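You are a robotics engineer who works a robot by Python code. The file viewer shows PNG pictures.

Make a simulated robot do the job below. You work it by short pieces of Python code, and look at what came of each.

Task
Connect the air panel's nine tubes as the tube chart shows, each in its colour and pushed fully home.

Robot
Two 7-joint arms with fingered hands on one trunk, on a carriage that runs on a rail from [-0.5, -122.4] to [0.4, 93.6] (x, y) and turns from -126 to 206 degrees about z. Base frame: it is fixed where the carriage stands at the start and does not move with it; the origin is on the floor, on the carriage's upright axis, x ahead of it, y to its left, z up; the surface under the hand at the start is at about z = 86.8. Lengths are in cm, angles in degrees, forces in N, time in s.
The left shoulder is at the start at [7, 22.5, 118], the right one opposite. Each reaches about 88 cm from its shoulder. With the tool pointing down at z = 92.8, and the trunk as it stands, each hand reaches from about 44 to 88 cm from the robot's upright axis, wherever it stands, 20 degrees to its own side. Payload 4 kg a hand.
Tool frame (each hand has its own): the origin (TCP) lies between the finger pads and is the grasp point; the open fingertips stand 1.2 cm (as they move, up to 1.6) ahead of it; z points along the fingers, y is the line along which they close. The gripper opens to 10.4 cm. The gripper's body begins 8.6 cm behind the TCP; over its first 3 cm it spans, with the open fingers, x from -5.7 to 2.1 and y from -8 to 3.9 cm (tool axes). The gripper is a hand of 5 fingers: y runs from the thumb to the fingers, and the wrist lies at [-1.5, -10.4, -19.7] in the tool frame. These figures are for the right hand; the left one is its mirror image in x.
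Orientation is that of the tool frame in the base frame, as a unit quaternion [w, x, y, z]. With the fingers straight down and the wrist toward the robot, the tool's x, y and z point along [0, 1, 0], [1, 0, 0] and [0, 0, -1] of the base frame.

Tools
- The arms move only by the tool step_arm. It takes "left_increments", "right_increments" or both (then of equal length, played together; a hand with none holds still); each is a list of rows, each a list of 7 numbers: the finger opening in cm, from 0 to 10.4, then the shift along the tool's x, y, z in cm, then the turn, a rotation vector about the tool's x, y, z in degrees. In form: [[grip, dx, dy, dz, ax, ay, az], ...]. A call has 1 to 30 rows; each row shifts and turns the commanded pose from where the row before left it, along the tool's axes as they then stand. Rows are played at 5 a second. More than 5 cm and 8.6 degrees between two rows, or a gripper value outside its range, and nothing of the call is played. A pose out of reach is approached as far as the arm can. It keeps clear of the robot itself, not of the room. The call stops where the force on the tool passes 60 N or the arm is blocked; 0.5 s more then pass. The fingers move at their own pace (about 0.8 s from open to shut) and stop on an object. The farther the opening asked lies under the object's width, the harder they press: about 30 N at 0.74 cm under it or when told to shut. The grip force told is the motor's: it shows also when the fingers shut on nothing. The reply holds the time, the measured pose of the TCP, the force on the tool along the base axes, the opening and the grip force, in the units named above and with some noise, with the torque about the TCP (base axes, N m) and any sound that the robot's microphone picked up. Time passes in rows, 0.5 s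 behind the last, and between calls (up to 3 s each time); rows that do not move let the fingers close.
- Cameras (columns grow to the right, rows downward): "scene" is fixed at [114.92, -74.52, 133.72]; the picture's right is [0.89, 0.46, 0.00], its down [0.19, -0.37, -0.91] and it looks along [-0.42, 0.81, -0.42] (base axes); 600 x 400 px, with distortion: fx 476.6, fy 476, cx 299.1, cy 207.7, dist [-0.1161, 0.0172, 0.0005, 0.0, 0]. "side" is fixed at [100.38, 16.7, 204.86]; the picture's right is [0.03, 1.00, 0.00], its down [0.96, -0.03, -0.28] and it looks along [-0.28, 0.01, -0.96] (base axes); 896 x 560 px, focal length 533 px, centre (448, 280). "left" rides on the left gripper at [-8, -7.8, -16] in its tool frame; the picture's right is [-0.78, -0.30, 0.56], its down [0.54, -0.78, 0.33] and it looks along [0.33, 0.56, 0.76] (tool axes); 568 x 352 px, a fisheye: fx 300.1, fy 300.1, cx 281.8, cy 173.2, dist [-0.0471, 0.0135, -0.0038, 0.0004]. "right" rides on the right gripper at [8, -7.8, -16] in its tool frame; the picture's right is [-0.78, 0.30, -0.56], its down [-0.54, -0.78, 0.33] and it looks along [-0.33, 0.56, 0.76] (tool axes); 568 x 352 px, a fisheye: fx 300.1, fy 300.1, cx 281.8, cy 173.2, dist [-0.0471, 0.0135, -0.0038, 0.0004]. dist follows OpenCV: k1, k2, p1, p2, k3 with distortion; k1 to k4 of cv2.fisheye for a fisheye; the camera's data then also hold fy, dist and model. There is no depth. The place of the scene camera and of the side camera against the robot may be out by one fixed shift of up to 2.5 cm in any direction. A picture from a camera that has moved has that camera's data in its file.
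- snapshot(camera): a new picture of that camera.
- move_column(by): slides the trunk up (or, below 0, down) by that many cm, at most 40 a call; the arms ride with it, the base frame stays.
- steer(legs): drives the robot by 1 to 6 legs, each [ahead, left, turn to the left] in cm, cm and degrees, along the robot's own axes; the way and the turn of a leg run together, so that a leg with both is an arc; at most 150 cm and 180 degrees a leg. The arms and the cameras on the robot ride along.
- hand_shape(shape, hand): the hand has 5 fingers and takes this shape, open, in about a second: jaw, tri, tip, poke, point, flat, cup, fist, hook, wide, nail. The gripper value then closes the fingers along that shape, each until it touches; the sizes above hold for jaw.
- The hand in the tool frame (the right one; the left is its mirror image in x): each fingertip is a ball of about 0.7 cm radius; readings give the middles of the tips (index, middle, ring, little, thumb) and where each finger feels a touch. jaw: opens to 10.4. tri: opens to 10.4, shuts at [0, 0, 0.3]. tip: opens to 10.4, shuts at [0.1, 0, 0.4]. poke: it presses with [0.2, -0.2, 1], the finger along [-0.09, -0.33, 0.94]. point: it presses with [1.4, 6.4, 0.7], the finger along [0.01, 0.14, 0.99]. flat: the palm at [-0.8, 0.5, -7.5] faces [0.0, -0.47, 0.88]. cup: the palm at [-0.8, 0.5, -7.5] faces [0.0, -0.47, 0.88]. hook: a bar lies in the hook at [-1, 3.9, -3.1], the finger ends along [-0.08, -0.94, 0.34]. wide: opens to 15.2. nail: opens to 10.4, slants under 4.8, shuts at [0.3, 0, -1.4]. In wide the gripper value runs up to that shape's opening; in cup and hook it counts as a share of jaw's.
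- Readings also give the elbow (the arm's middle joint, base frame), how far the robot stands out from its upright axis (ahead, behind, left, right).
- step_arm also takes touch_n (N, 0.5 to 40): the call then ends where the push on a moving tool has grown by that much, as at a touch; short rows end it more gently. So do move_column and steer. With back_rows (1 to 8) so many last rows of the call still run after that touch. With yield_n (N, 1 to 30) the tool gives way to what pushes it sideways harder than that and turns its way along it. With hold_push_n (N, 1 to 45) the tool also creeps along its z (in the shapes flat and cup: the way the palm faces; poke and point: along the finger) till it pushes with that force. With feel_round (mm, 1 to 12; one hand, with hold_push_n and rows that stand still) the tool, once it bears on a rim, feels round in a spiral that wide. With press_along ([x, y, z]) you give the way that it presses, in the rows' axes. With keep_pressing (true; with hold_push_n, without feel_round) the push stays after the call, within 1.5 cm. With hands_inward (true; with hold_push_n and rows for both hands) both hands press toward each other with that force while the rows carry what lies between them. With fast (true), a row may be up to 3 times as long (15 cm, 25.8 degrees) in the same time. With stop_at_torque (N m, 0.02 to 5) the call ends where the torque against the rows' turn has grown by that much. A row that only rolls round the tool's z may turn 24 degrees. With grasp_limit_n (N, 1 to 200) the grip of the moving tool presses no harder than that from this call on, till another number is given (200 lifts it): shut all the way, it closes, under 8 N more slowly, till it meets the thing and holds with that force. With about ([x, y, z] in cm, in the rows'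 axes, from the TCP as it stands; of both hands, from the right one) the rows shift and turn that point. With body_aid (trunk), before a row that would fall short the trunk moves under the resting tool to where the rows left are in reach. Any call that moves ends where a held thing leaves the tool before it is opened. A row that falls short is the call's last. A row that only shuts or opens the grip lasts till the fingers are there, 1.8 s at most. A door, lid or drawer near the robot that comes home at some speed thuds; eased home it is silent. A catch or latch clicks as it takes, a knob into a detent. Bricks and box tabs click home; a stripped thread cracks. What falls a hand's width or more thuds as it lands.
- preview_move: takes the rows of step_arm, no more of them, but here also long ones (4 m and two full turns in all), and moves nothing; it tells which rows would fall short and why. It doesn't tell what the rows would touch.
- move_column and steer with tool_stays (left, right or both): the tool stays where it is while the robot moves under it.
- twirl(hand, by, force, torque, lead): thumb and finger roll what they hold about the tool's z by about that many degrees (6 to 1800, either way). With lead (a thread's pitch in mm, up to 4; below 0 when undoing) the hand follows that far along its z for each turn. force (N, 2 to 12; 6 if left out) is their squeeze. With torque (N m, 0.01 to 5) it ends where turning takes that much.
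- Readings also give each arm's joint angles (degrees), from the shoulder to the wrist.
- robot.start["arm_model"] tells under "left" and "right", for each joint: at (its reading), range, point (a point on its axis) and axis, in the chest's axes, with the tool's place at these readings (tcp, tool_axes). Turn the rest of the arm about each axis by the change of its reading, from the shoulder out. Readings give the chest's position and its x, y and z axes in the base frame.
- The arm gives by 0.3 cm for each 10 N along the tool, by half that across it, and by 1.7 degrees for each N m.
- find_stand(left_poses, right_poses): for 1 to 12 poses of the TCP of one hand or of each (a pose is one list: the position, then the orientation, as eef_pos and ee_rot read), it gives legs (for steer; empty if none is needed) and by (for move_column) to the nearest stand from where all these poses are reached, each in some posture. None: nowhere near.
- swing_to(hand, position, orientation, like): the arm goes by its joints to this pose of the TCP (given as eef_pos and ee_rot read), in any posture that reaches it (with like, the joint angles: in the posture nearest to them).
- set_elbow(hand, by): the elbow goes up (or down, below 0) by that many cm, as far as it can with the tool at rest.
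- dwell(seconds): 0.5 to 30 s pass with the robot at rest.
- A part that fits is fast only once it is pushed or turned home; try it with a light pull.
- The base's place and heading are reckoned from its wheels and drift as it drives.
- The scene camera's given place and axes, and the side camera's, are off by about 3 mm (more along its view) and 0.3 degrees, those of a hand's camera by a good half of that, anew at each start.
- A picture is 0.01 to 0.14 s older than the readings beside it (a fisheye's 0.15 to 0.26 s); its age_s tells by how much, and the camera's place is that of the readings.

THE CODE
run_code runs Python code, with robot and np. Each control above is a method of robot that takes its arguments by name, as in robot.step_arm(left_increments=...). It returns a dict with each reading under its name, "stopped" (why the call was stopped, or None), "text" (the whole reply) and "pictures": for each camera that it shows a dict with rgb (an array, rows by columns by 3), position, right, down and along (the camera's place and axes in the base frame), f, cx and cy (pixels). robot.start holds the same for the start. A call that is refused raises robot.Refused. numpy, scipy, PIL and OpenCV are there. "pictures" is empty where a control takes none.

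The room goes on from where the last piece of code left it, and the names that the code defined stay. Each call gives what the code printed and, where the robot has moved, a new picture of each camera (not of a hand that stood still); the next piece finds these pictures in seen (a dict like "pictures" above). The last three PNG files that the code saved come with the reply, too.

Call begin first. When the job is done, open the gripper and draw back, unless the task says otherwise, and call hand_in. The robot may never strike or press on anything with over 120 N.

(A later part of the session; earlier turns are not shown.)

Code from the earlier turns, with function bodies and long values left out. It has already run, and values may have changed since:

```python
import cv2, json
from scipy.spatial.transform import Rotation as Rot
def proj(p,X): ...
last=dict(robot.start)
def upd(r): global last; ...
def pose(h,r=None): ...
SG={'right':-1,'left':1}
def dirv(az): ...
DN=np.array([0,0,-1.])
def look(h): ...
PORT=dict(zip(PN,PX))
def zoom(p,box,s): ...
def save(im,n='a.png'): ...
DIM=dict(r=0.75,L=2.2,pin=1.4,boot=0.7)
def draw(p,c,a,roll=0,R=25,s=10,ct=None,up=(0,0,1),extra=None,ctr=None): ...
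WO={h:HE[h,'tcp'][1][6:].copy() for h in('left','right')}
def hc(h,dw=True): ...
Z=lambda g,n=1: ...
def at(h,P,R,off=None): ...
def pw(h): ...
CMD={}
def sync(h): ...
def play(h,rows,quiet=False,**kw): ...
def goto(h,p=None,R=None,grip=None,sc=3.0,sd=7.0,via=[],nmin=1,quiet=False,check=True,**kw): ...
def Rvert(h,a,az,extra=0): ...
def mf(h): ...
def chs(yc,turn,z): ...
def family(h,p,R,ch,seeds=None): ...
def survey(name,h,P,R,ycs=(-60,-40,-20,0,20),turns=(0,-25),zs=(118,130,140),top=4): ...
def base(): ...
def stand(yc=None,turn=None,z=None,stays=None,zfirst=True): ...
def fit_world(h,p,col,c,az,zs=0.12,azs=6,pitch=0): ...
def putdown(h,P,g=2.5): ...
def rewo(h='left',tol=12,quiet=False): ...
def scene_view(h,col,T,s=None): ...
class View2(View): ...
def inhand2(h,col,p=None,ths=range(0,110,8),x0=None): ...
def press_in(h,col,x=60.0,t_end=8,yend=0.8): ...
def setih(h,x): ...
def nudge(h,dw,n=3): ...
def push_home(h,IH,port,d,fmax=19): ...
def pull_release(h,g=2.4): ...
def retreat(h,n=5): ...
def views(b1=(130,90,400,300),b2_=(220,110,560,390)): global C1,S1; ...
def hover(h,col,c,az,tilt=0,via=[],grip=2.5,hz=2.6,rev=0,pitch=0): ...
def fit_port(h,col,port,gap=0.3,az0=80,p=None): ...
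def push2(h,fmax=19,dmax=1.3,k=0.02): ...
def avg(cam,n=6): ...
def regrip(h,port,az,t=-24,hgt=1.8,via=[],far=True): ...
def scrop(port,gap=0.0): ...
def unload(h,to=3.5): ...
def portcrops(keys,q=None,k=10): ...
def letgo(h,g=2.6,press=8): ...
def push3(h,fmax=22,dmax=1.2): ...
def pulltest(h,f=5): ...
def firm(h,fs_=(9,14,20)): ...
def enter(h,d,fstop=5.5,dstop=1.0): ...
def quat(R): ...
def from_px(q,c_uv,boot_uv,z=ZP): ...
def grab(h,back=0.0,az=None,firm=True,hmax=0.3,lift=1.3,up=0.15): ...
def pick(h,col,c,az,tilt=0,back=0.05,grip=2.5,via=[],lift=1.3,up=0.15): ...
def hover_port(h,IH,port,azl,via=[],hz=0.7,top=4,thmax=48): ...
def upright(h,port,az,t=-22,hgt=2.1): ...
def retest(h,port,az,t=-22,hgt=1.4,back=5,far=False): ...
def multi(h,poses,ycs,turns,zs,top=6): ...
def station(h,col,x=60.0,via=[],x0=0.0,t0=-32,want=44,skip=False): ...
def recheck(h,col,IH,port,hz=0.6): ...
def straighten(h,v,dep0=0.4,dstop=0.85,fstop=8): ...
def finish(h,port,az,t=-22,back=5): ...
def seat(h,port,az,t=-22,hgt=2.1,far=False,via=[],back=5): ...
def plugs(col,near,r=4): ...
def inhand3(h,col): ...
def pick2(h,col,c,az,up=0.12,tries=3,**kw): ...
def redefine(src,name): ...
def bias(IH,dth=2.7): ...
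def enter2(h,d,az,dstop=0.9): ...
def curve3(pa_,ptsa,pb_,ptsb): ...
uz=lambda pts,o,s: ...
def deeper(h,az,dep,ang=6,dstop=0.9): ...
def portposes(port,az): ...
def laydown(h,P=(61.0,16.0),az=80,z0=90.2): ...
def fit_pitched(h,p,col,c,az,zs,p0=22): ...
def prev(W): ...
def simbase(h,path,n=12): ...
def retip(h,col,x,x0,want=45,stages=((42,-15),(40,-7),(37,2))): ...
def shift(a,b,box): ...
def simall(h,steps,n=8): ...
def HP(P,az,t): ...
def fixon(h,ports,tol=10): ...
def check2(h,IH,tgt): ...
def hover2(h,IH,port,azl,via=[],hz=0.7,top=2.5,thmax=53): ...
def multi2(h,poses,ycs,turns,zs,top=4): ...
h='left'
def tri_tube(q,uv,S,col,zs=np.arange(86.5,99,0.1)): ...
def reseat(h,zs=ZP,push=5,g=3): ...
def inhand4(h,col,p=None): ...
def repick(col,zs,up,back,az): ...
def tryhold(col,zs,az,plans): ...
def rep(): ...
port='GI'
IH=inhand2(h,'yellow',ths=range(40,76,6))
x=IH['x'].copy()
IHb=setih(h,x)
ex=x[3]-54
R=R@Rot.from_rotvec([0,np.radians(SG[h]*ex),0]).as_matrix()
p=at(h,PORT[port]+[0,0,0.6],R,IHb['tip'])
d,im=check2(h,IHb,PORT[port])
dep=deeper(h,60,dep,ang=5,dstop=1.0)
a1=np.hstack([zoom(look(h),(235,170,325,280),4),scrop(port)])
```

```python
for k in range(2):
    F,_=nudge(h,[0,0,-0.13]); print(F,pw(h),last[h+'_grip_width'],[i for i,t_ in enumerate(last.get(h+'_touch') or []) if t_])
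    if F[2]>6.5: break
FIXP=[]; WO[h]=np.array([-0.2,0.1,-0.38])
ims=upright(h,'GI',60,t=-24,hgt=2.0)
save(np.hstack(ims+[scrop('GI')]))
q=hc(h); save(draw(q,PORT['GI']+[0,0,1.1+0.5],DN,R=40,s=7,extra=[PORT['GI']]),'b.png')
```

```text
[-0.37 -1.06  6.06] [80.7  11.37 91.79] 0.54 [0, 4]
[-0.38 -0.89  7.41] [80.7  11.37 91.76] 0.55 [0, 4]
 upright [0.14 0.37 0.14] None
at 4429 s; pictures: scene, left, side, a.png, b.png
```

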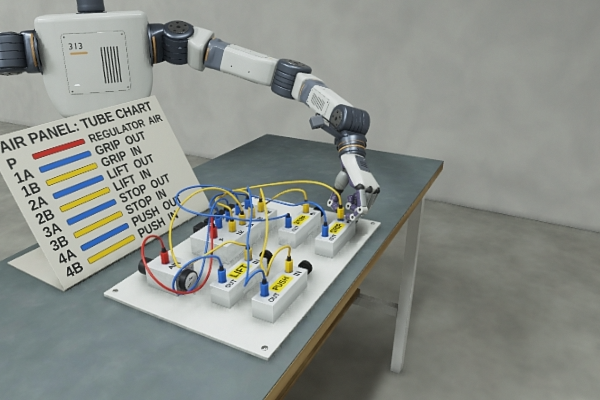

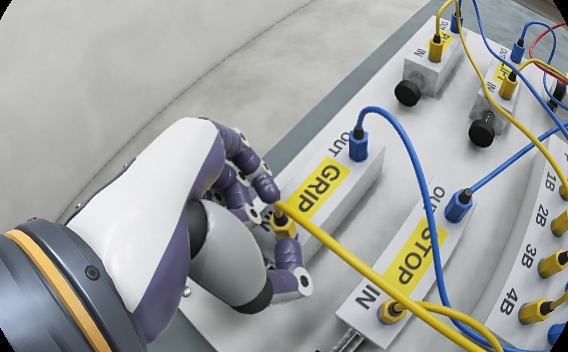

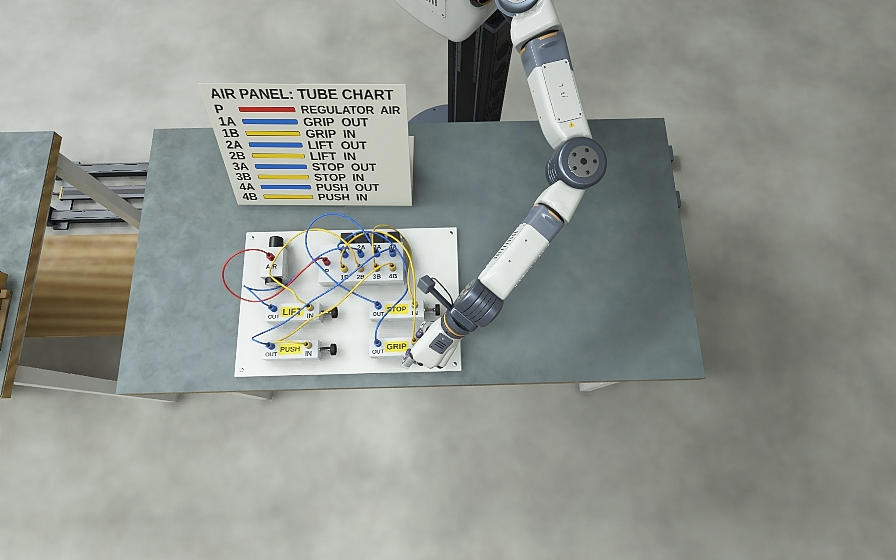

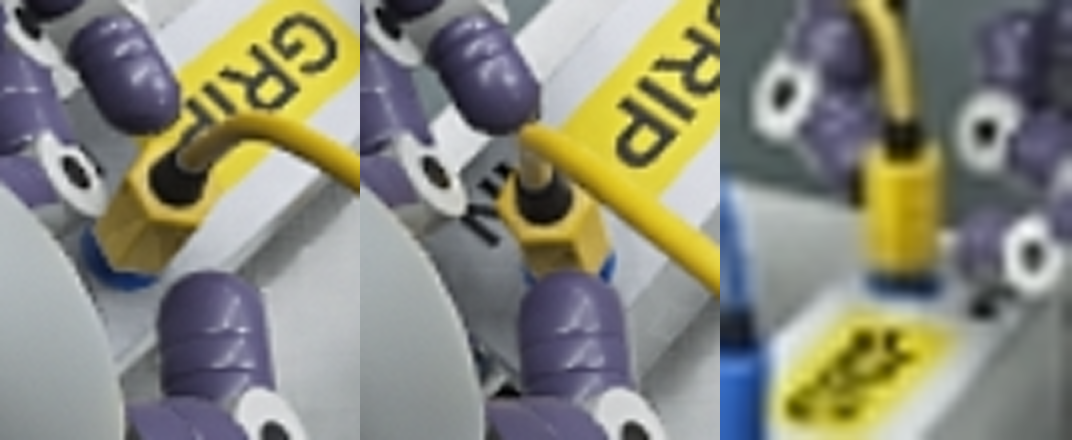

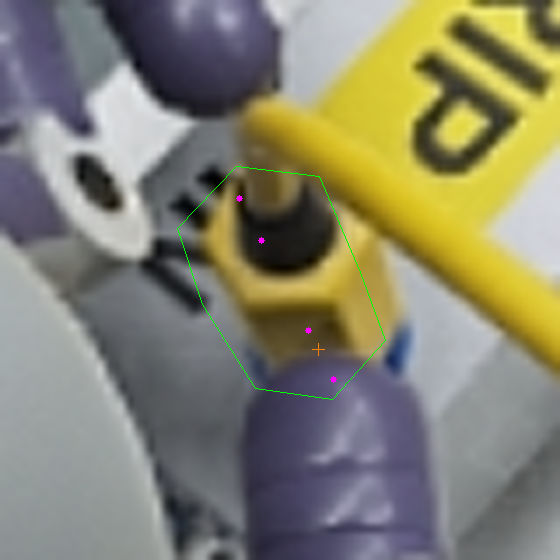

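```python
WO[h]=np.array([-0.16,0.16,-0.38]); sync(h)
ok=seat(h,'GI',60,t=-24,hgt=2.0); print(ok)
```

```text
rewo: only 0
 shut [ 1.59 -1.37  0.16] 0.88 [[-0.02, 0.31, -0.92], None, None, None, [-0.34, -1.11, -1.44]]
 firm ['9N w0.57 F[1.8 0.3 0.5]', '14N w0.57 F[ 0.4 -0.1  0.5]', '20N w0.57 F[ 0.5 -0.2  0.5]'] [[-0.02, 0.41, -0.84], None, None, None, [-0.31, -0.92, -0.99]]
  >> ['heard: snap']
 push 0.00:4/0 0.06:7/0 0.21:9/1 0.27:11/1 0.70:10/1* 0.71:12/2 0.73:16/1 0.89:18/3 0.93:21/4 0.99:24/2 force w 0.72
rewo: only 0
 shut [ 1.27  0.81 -0.15] 0.9 [[-0.16, 0.42, -1.0], None, None, None, [-0.31, -0.97, -1.51]]
 firm ['9N w0.6 F[0.4 0.4 2.3]', '14N w0.6 F[-0.2  0.3  2.5]', '20N w0.59 F[0.  0.6 2.4]'] [[0.06, 0.37, -0.83], None, None, None, [-0.11, -0.85, -1.12]]
 pull 0.01:0.7 0.02:-1.3 0.05:-3.7 0.11:-5.5 w 0.41
GI FAST
 retreat [-0.3, 0.2, -0.9] None
True
at 4483 s; pictures: scene, left, side, b.png, a.png
```

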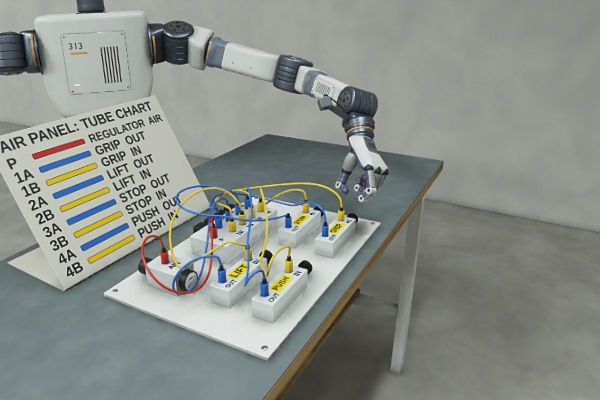

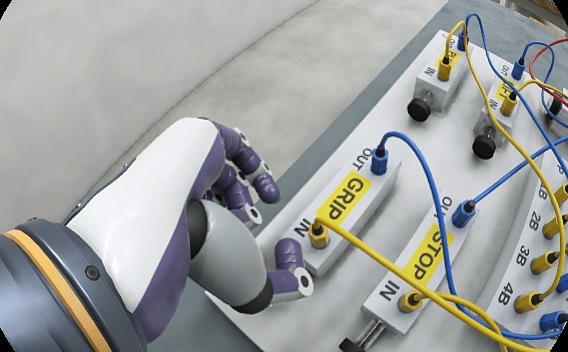

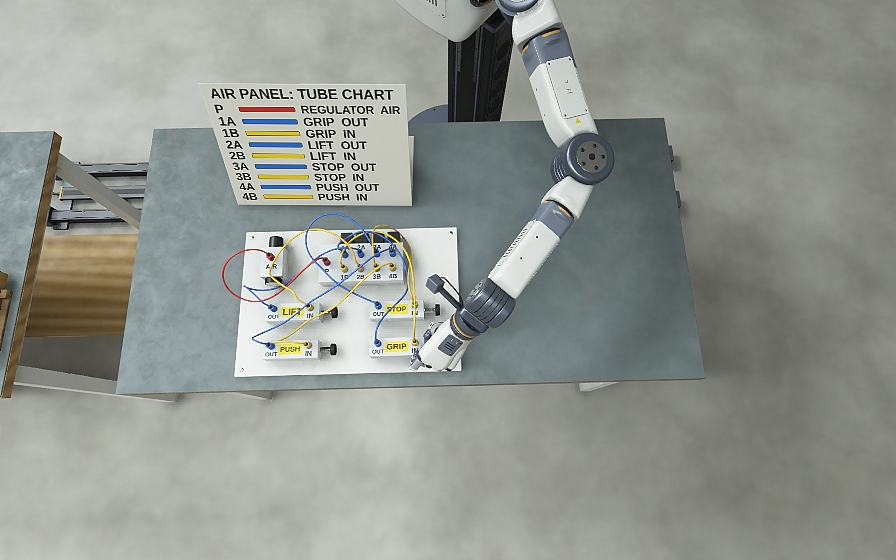

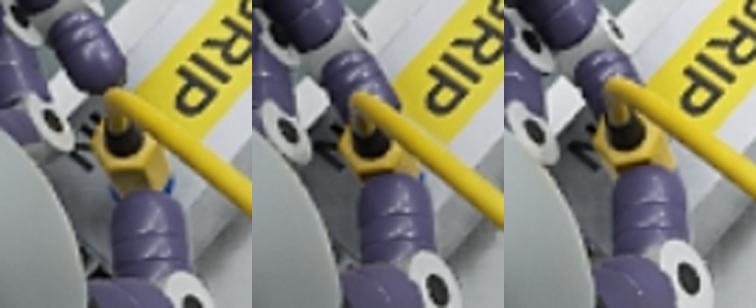

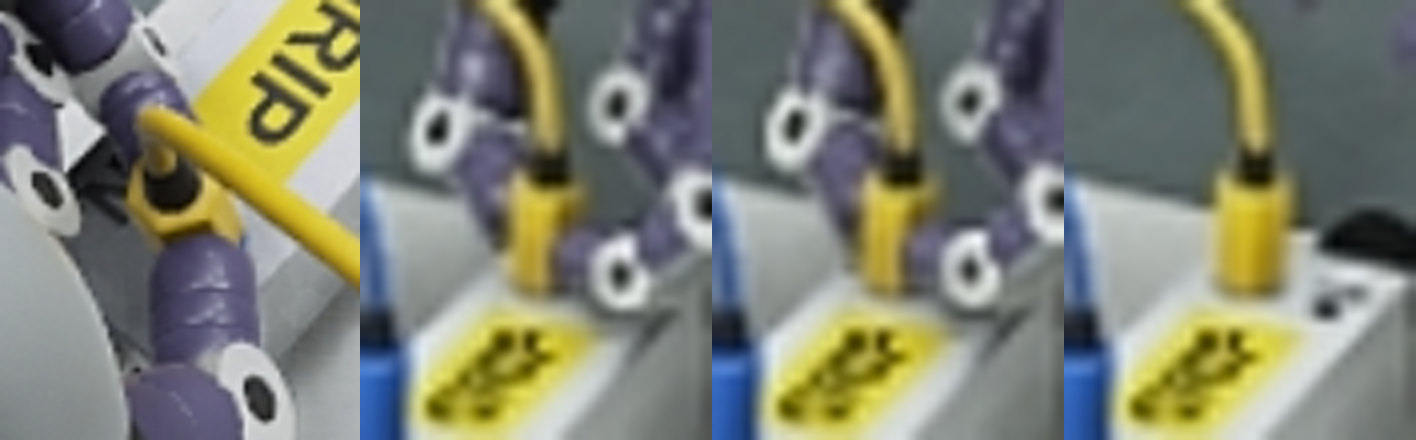

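```python
WO[h]=np.array([-0.10,0.15,-0.39]); sync(h)
p,R=CMD[h]; r=goto(h,p+[0,5,8],R,sc=1,touch_n=3); print(r['stopped'])
goto(h,*HP([72,24,102],75,-35))
q=hc(h); S1=avg('side',6); C1=avg('scene',6)
save(zoom(S1,(215,190,470,385),5),'a.png')
keys1=['P','1A','1B','2A','2B','3A','3B','4A','4B']; keys2=['AIR','GO','GI','LO','LI','SO','SI','PO','PI']
save(np.vstack([portcrops(keys1,q,k=6),portcrops(keys2,q,k=6)]),'b.png')
save(zoom(q,(250,0,568,260),4),'c.png')
```

```text
None
at 4489 s; pictures: scene, left, side, a.png, b.png, c.png
```

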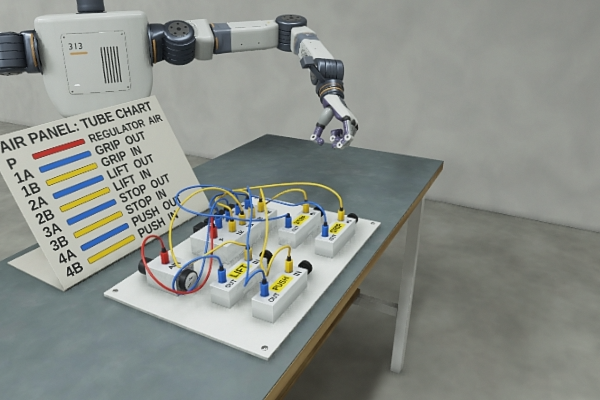

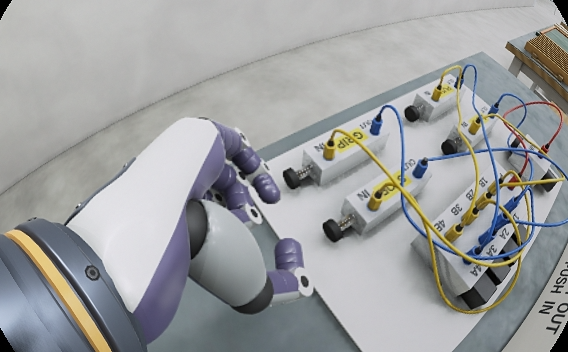

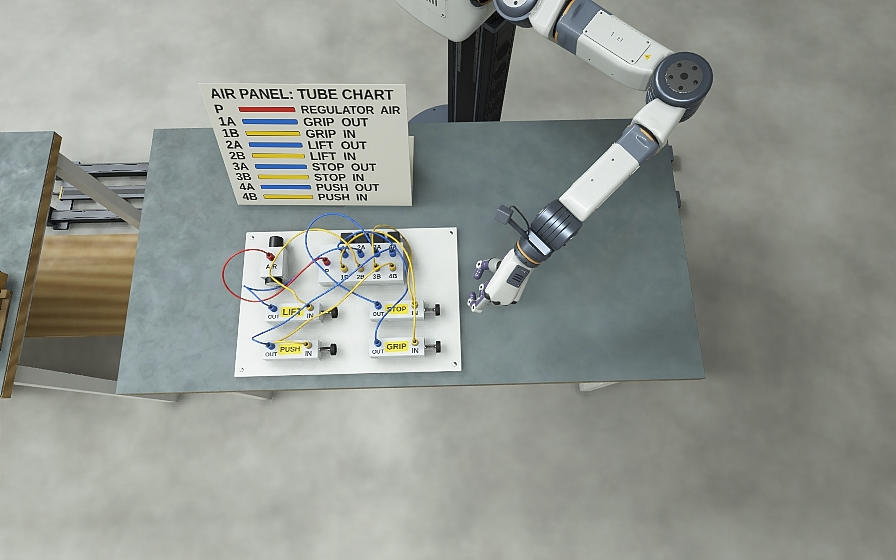

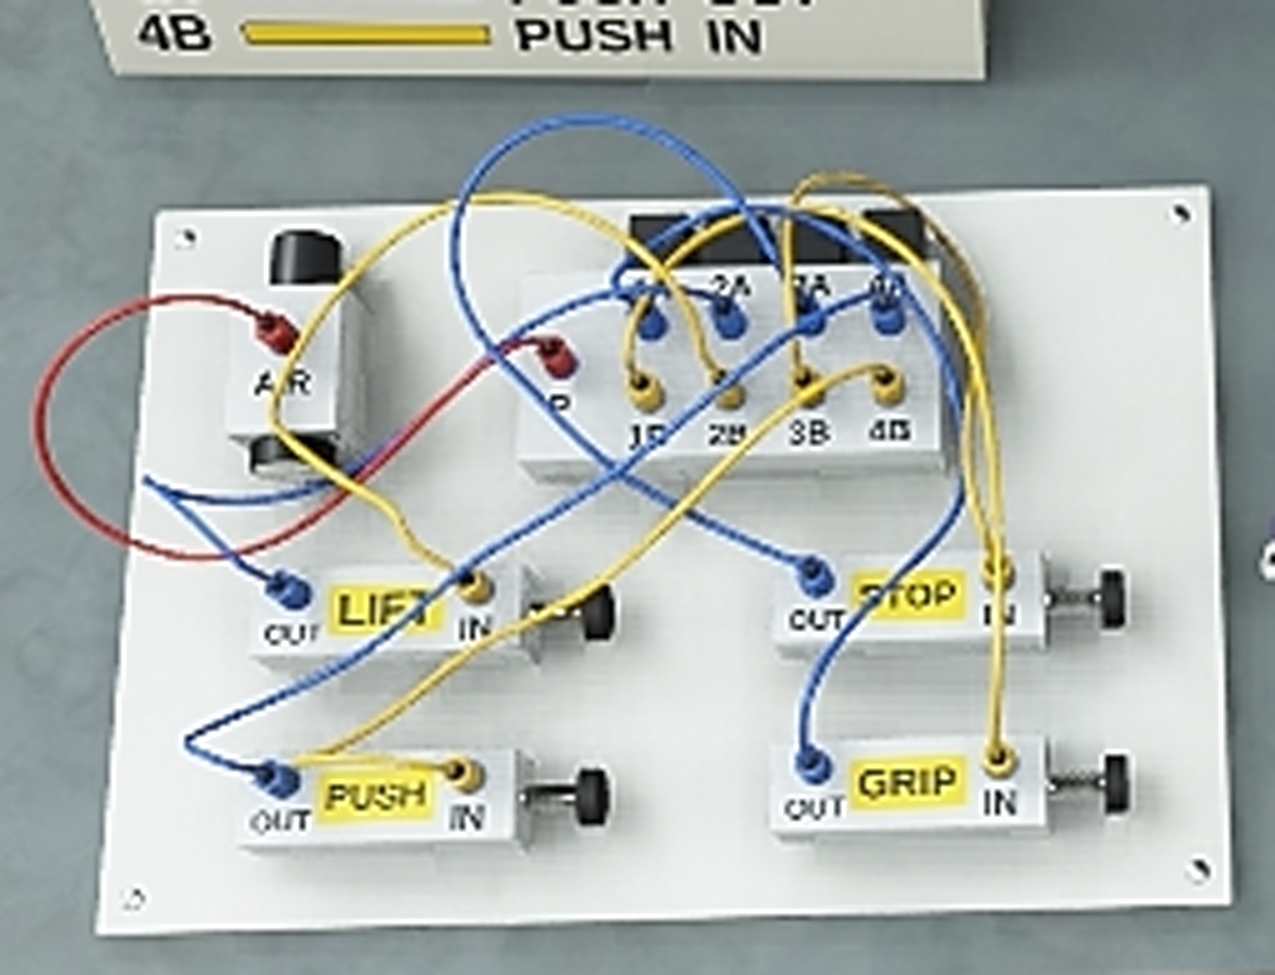

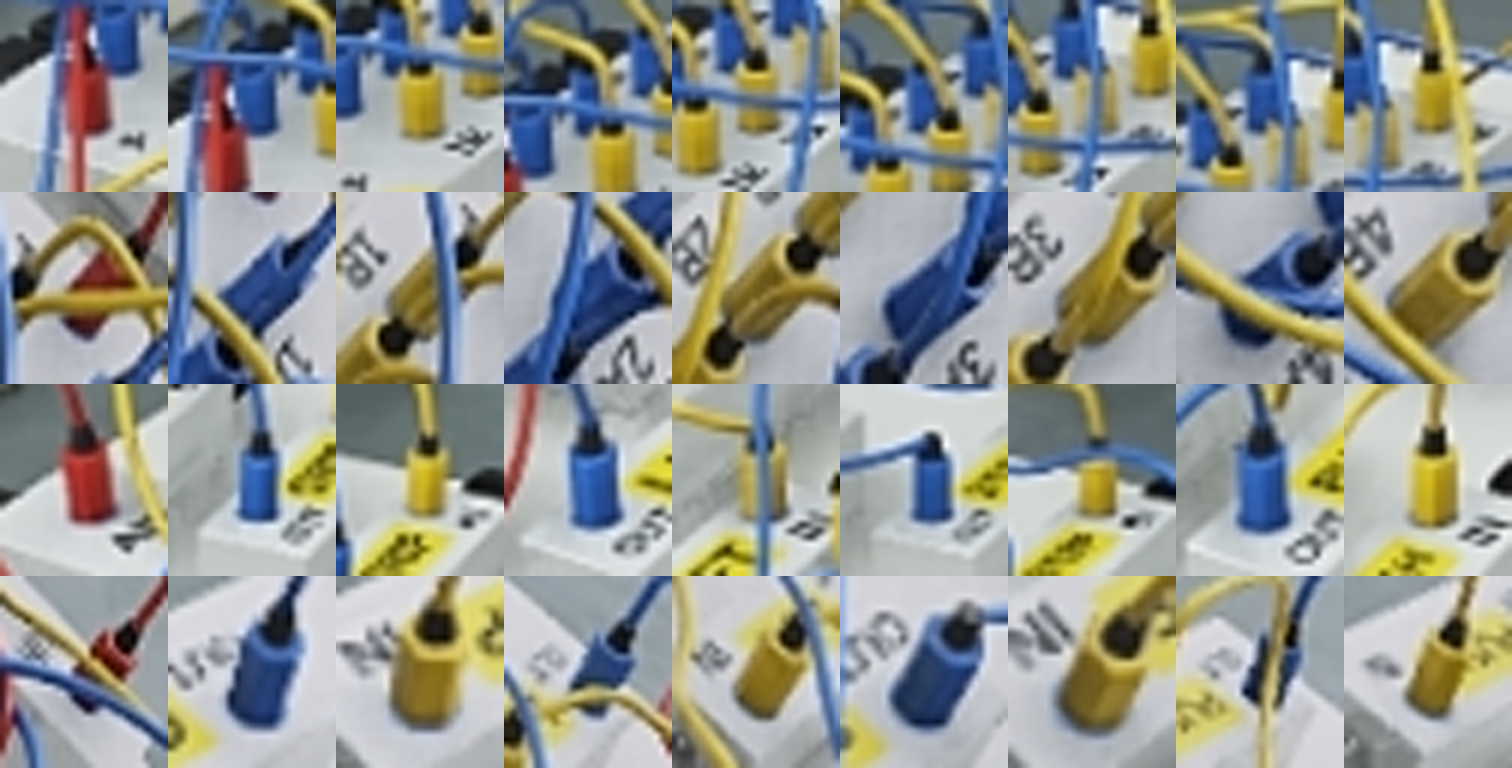

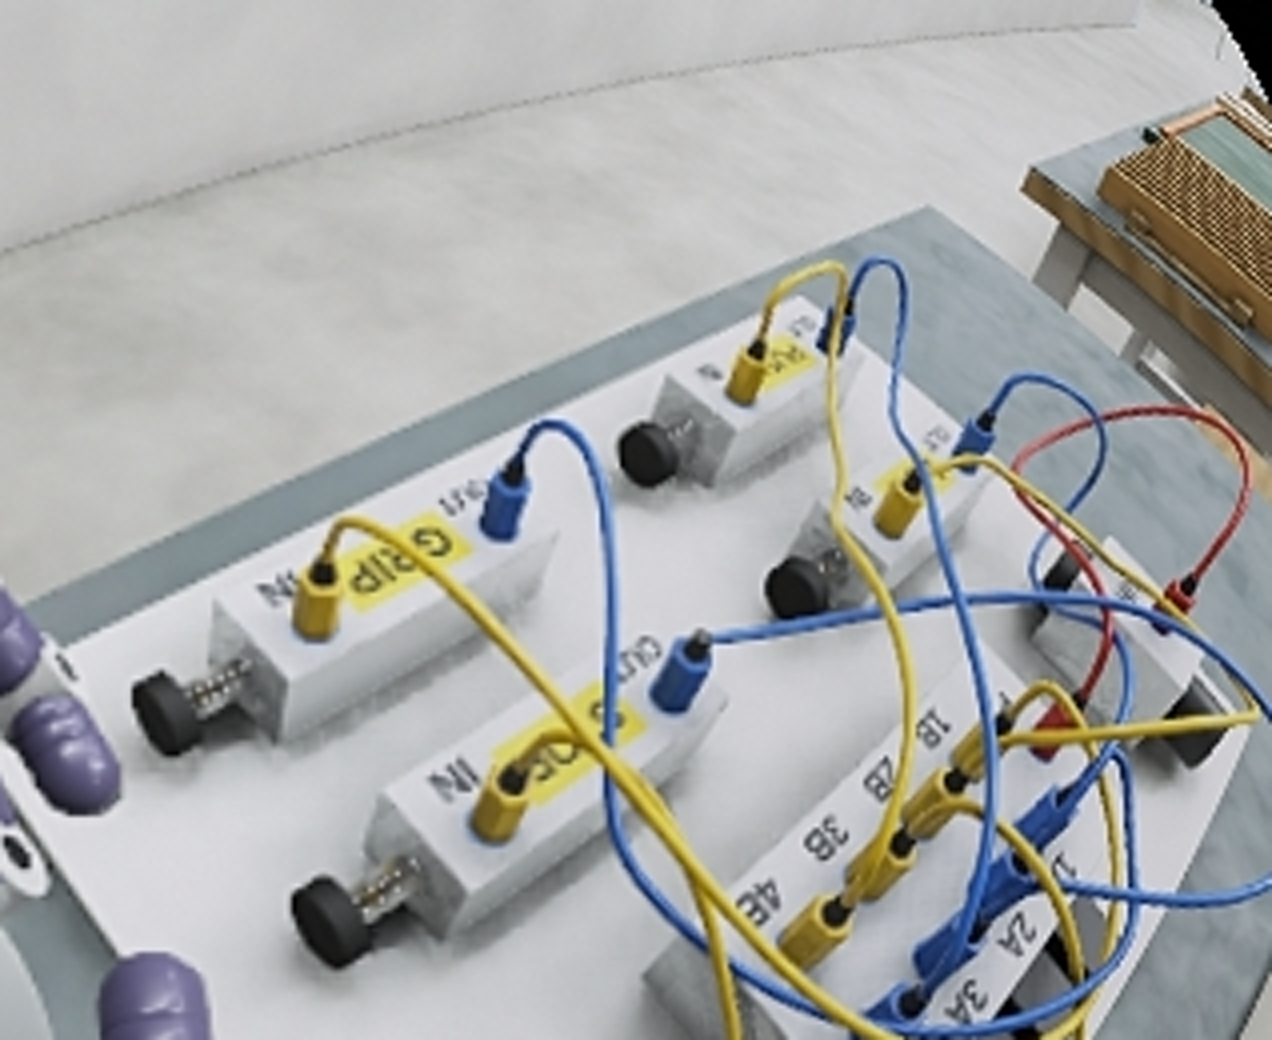

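```python
ss=[HP([74,12,107],60,-25),HP([78,0,106],50,-20),HP([76,-8,106],40,-15)]
print(simall(h,ss,n=4))
outs=[]
for s_ in ss[:2]:
    goto(h,*s_,sc=2); q=hc(h); outs.append(q)
def crop(q,k,R=30,s=7,dz=2.5): u=proj(q,PORT[k]+[0,0,dz])[0]; return zoom(q,(int(u[0])-R,int(u[1])-R,int(u[0])+R,int(u[1])+R),s)
save(np.vstack([np.hstack([crop(q,k) for k in('SO','LI','LO','PO')]) for q in outs]),'a.png')
save(zoom(outs[0],(330,60,568,340),4),'b.png'); save(zoom(outs[1],(280,60,568,350),4),'c.png')
```

```text
['e0.00 l46 c22.3 t24.9 q[ 63  71 -54  88  84 -57  34]', 'e0.00 l52 c19.7 t23.5 q[ 74  46 -57  60  79 -63  16]', 'e0.00 l45 c16.6 t24.0 q[ 79  33 -59  47  78 -64   5]']
at 4494 s; pictures: scene, left, side, a.png, b.png, c.png
```

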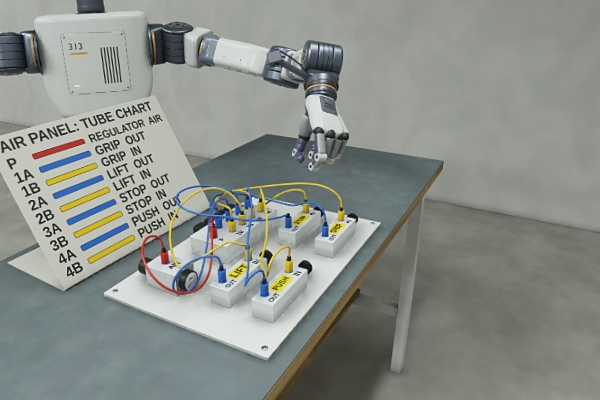

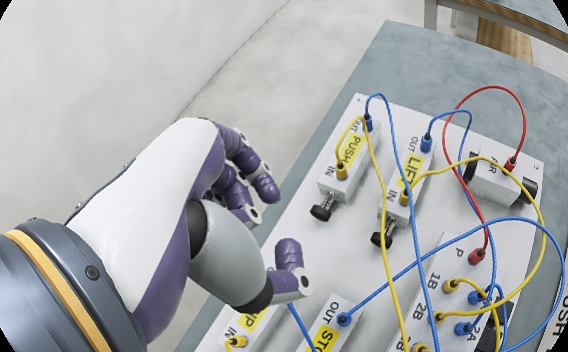

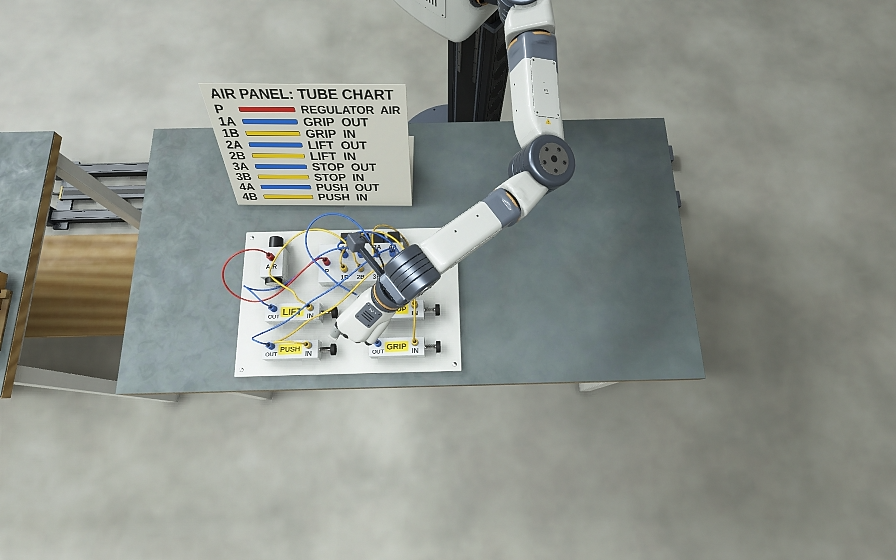

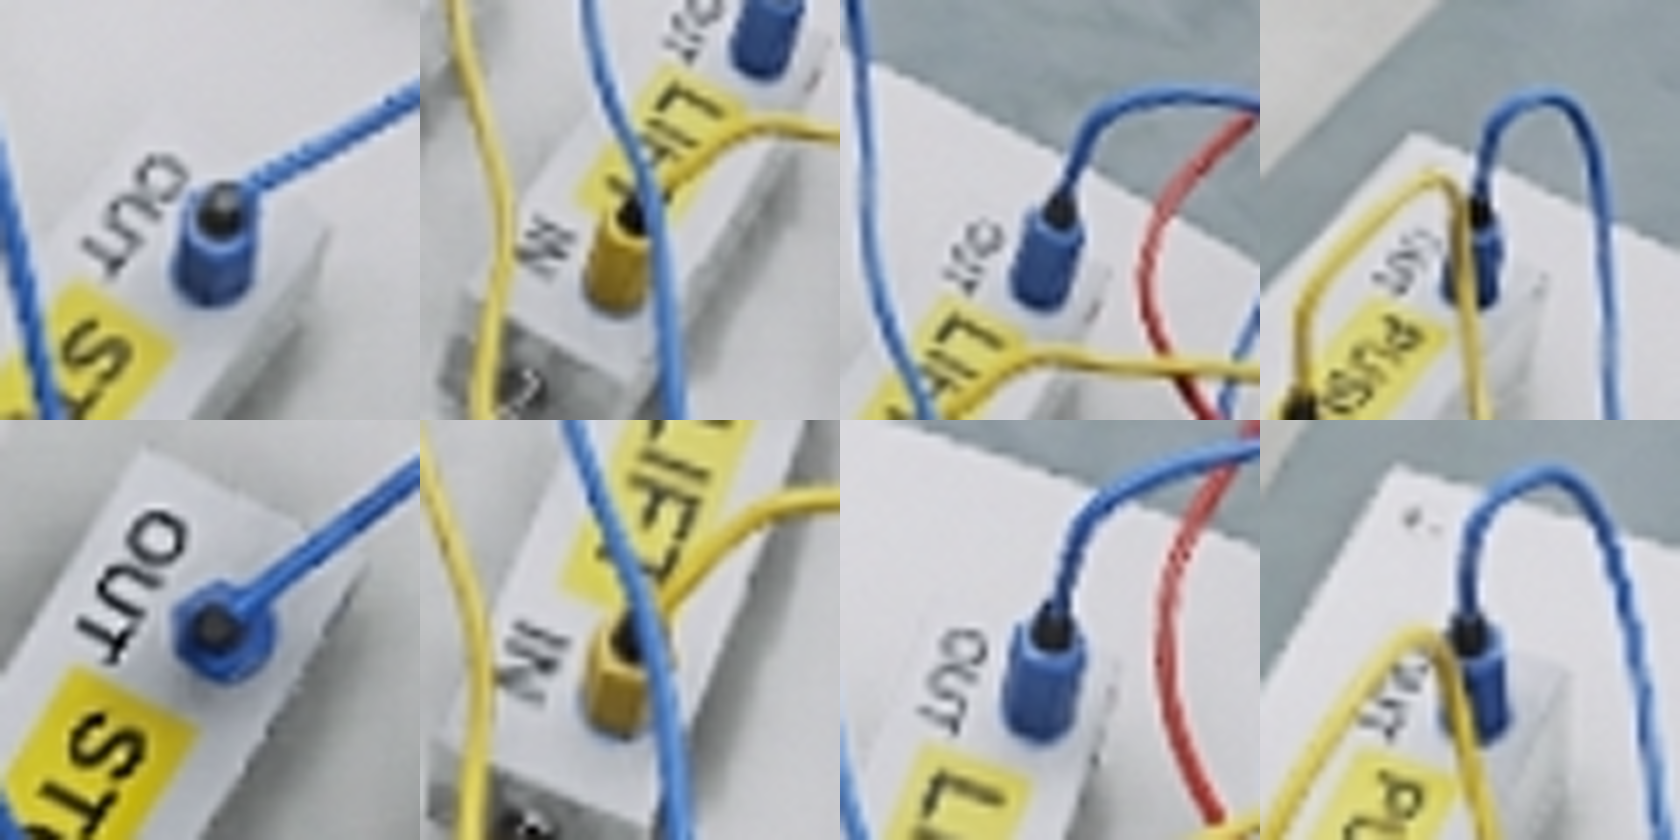

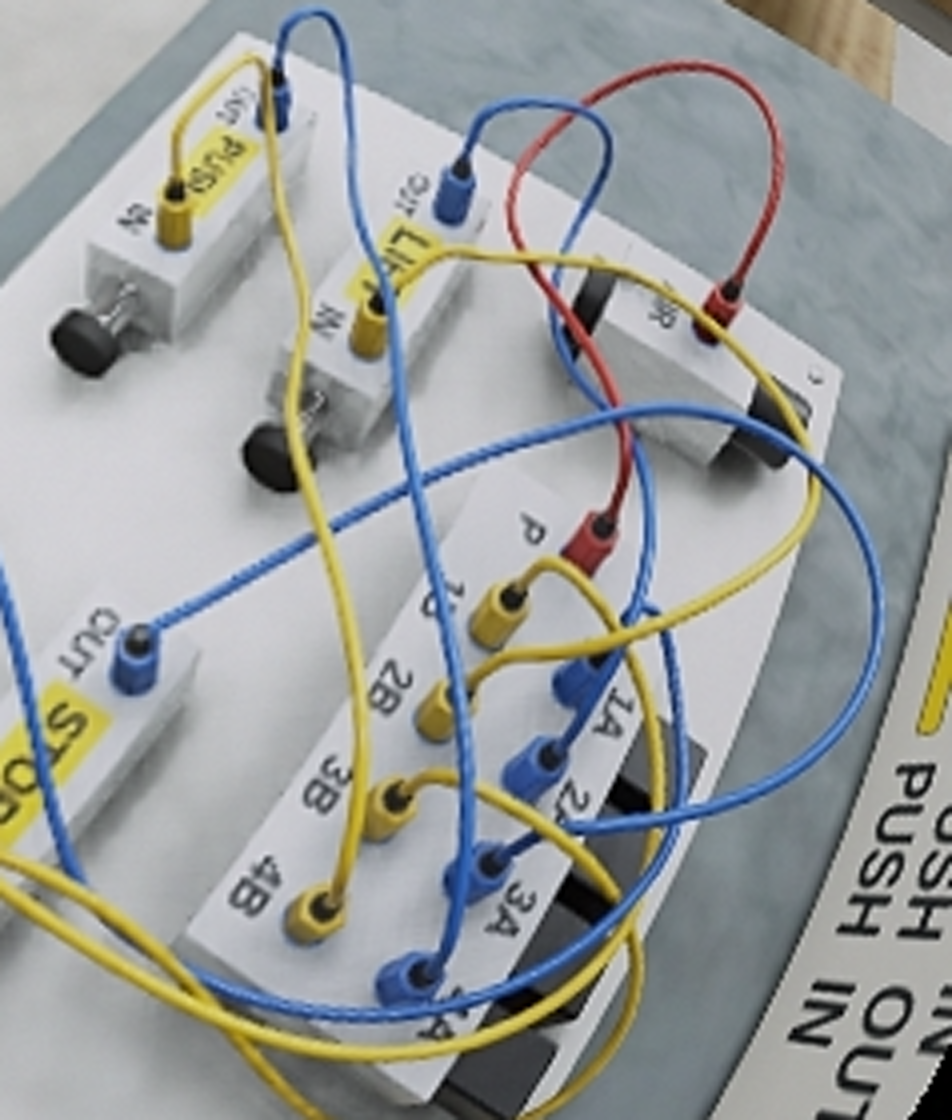

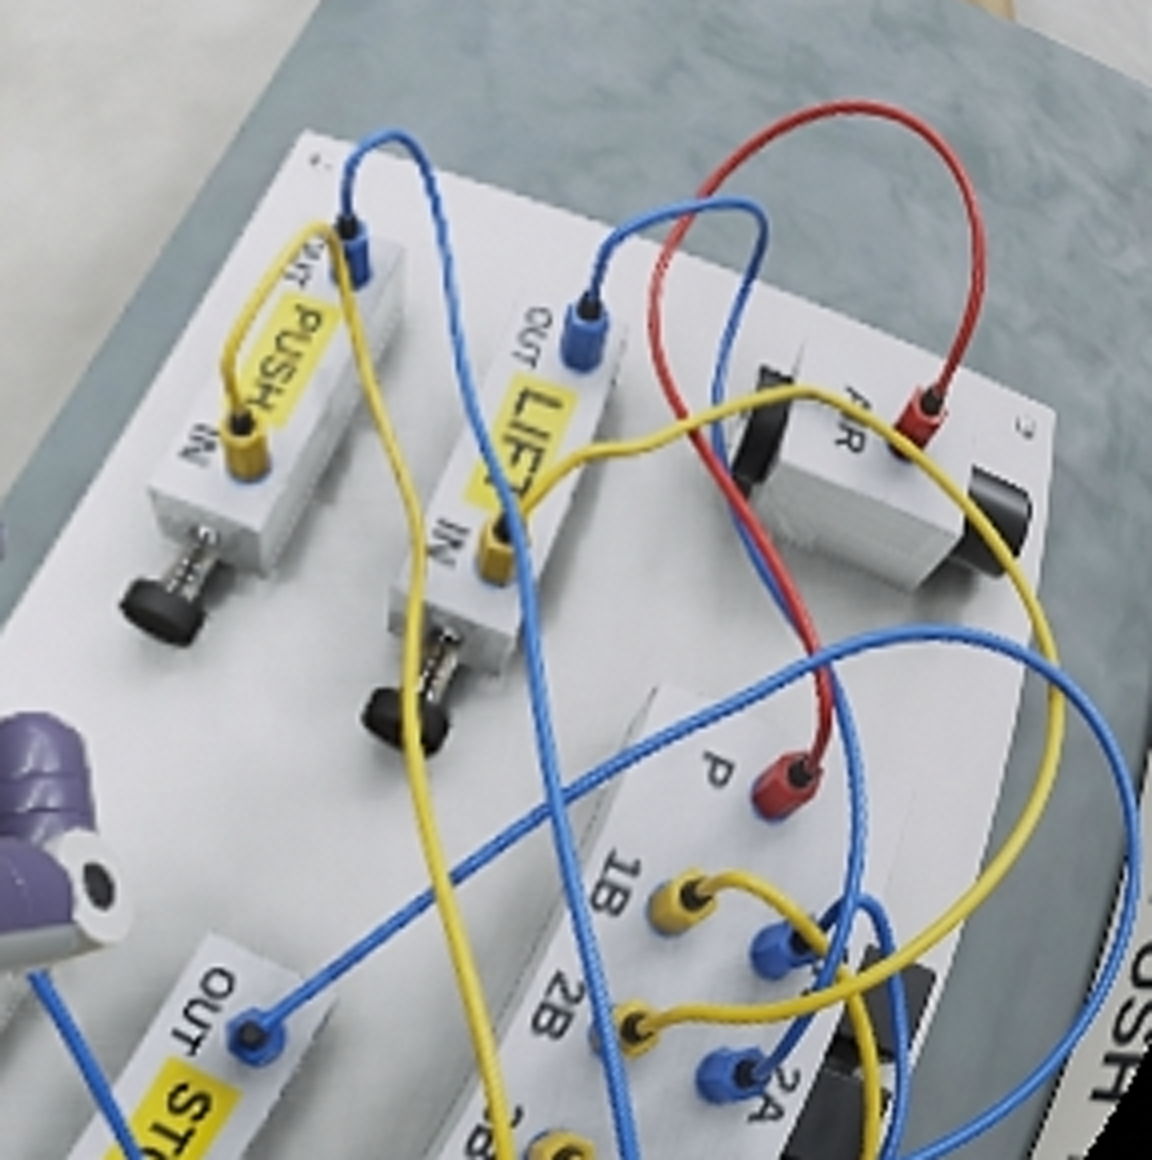

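```python
goto(h,*HP([72,12,108],60,-20),sc=2); qa=hc(h)
goto(h,*HP([74,24,104],70,-35),sc=2); qb=hc(h)
def ov(q,k): return cv2.resize(draw(q,PORT[k]+[0,0,DIM['L']/2],DN,R=20,s=6,up=(1,0,0)),(200,200))
C1=avg('scene',6)
def ovs(k): return cv2.resize(draw(C1,PORT[k]+[0,0,DIM['L']/2],DN,R=12,s=10,up=(1,0,0)),(200,200))
save(np.vstack([np.hstack([ovs(k) for k in keys1]),np.hstack([ov(qa,k) for k in keys1]),np.hstack([ov(outs[0],k) for k in keys1])]),'a.png')
save(np.vstack([np.hstack([ovs(k) for k in keys2]),np.hstack([ov(qb,k) for k in keys2])]),'b.png')
```

```text
at 4499 s; pictures: scene, left, side, a.png, b.png
```

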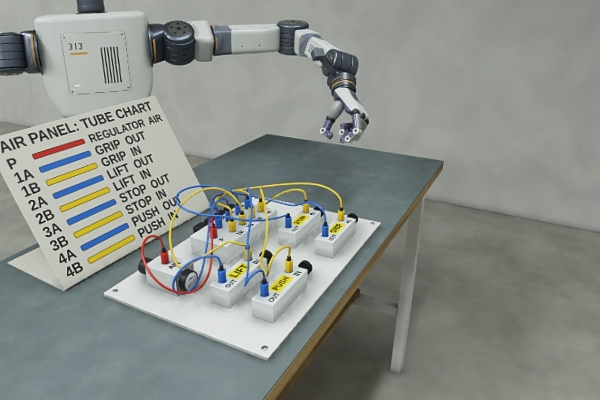

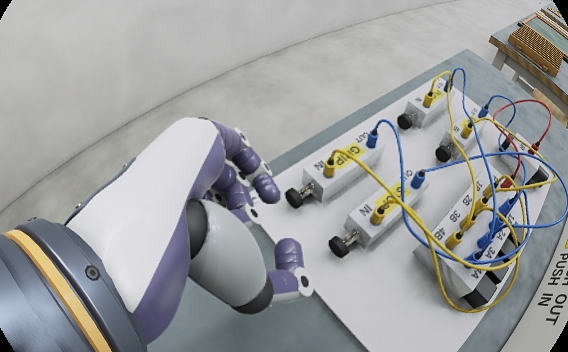

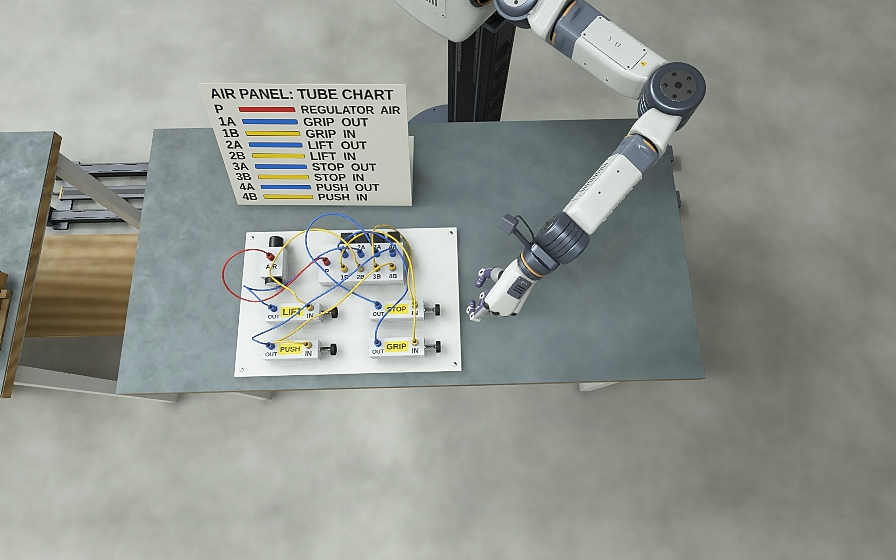

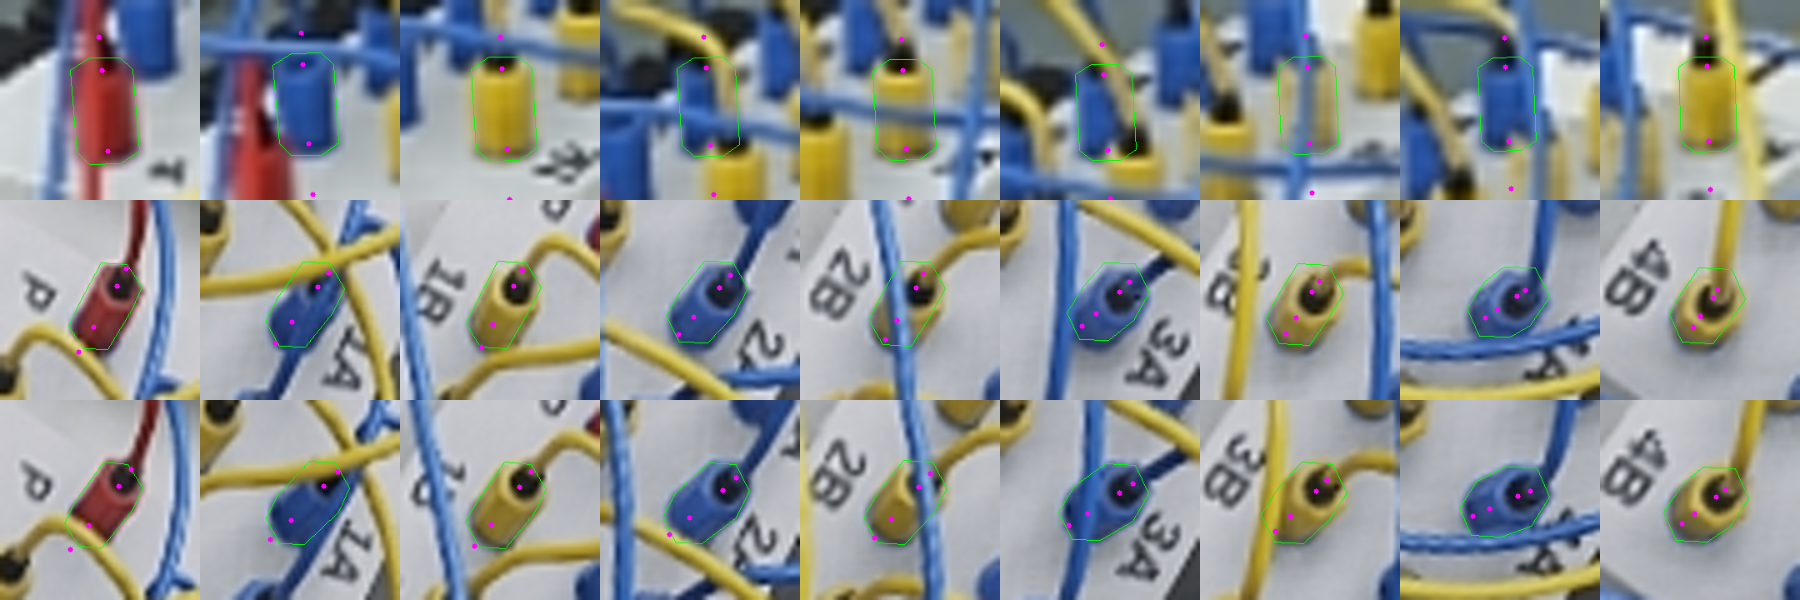

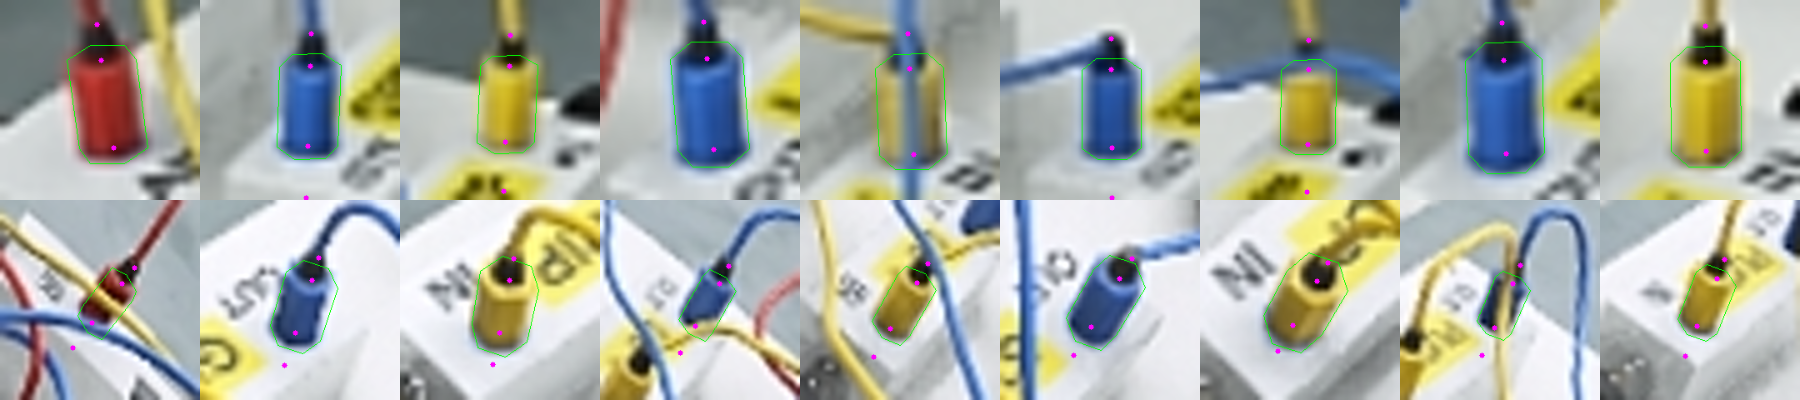

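```python
ss=[HP([72,38,112],45,-10),HP([68,50,116],20,0)]; o=simall(h,ss,n=5); print(o)
goto(h,*ss[0],sc=2.5); play(h,Z(10.4,6),grasp_limit_n=200,quiet=True)
if o[1].startswith('e0.00'): goto(h,*ss[1],sc=2.5)
upd(robot.dwell(seconds=5))
print(pose(h)[0],last['left_grip_width'],last['right_grip_width'],mf(h))
s0=robot.start['pictures']['side']['rgb']; s1=avg('side',4)['rgb']
save(np.hstack([zoom(s0,(110,70,720,400),1.4),zoom(s1,(110,70,720,400),1.4)]),'a.png')
p0=dict(rgb=s0); p1=dict(rgb=s1); print('chart shift px',shift(p0,p1,(205,85,405,200)))
C1=avg('scene',6); save(np.vstack([np.hstack([ovs(k) for k in keys1]),np.hstack([ovs(k) for k in keys2])]),'b.png')
```

```text
['e0.00 l44 c22.2 t28.0 q[ 58 103 -53  87 116 -63 -16]', 'e0.00 l33 c22.2 t29.7 q[ 65 111 -56  77 127 -82 -57]']
[ 68.4   50.07 114.98] 10.24 1.0 [-0.17  0.27 -0.25]
chart shift px [0.25 0.3 ]
at 4511 s; pictures: scene, left, side, a.png, b.png
```

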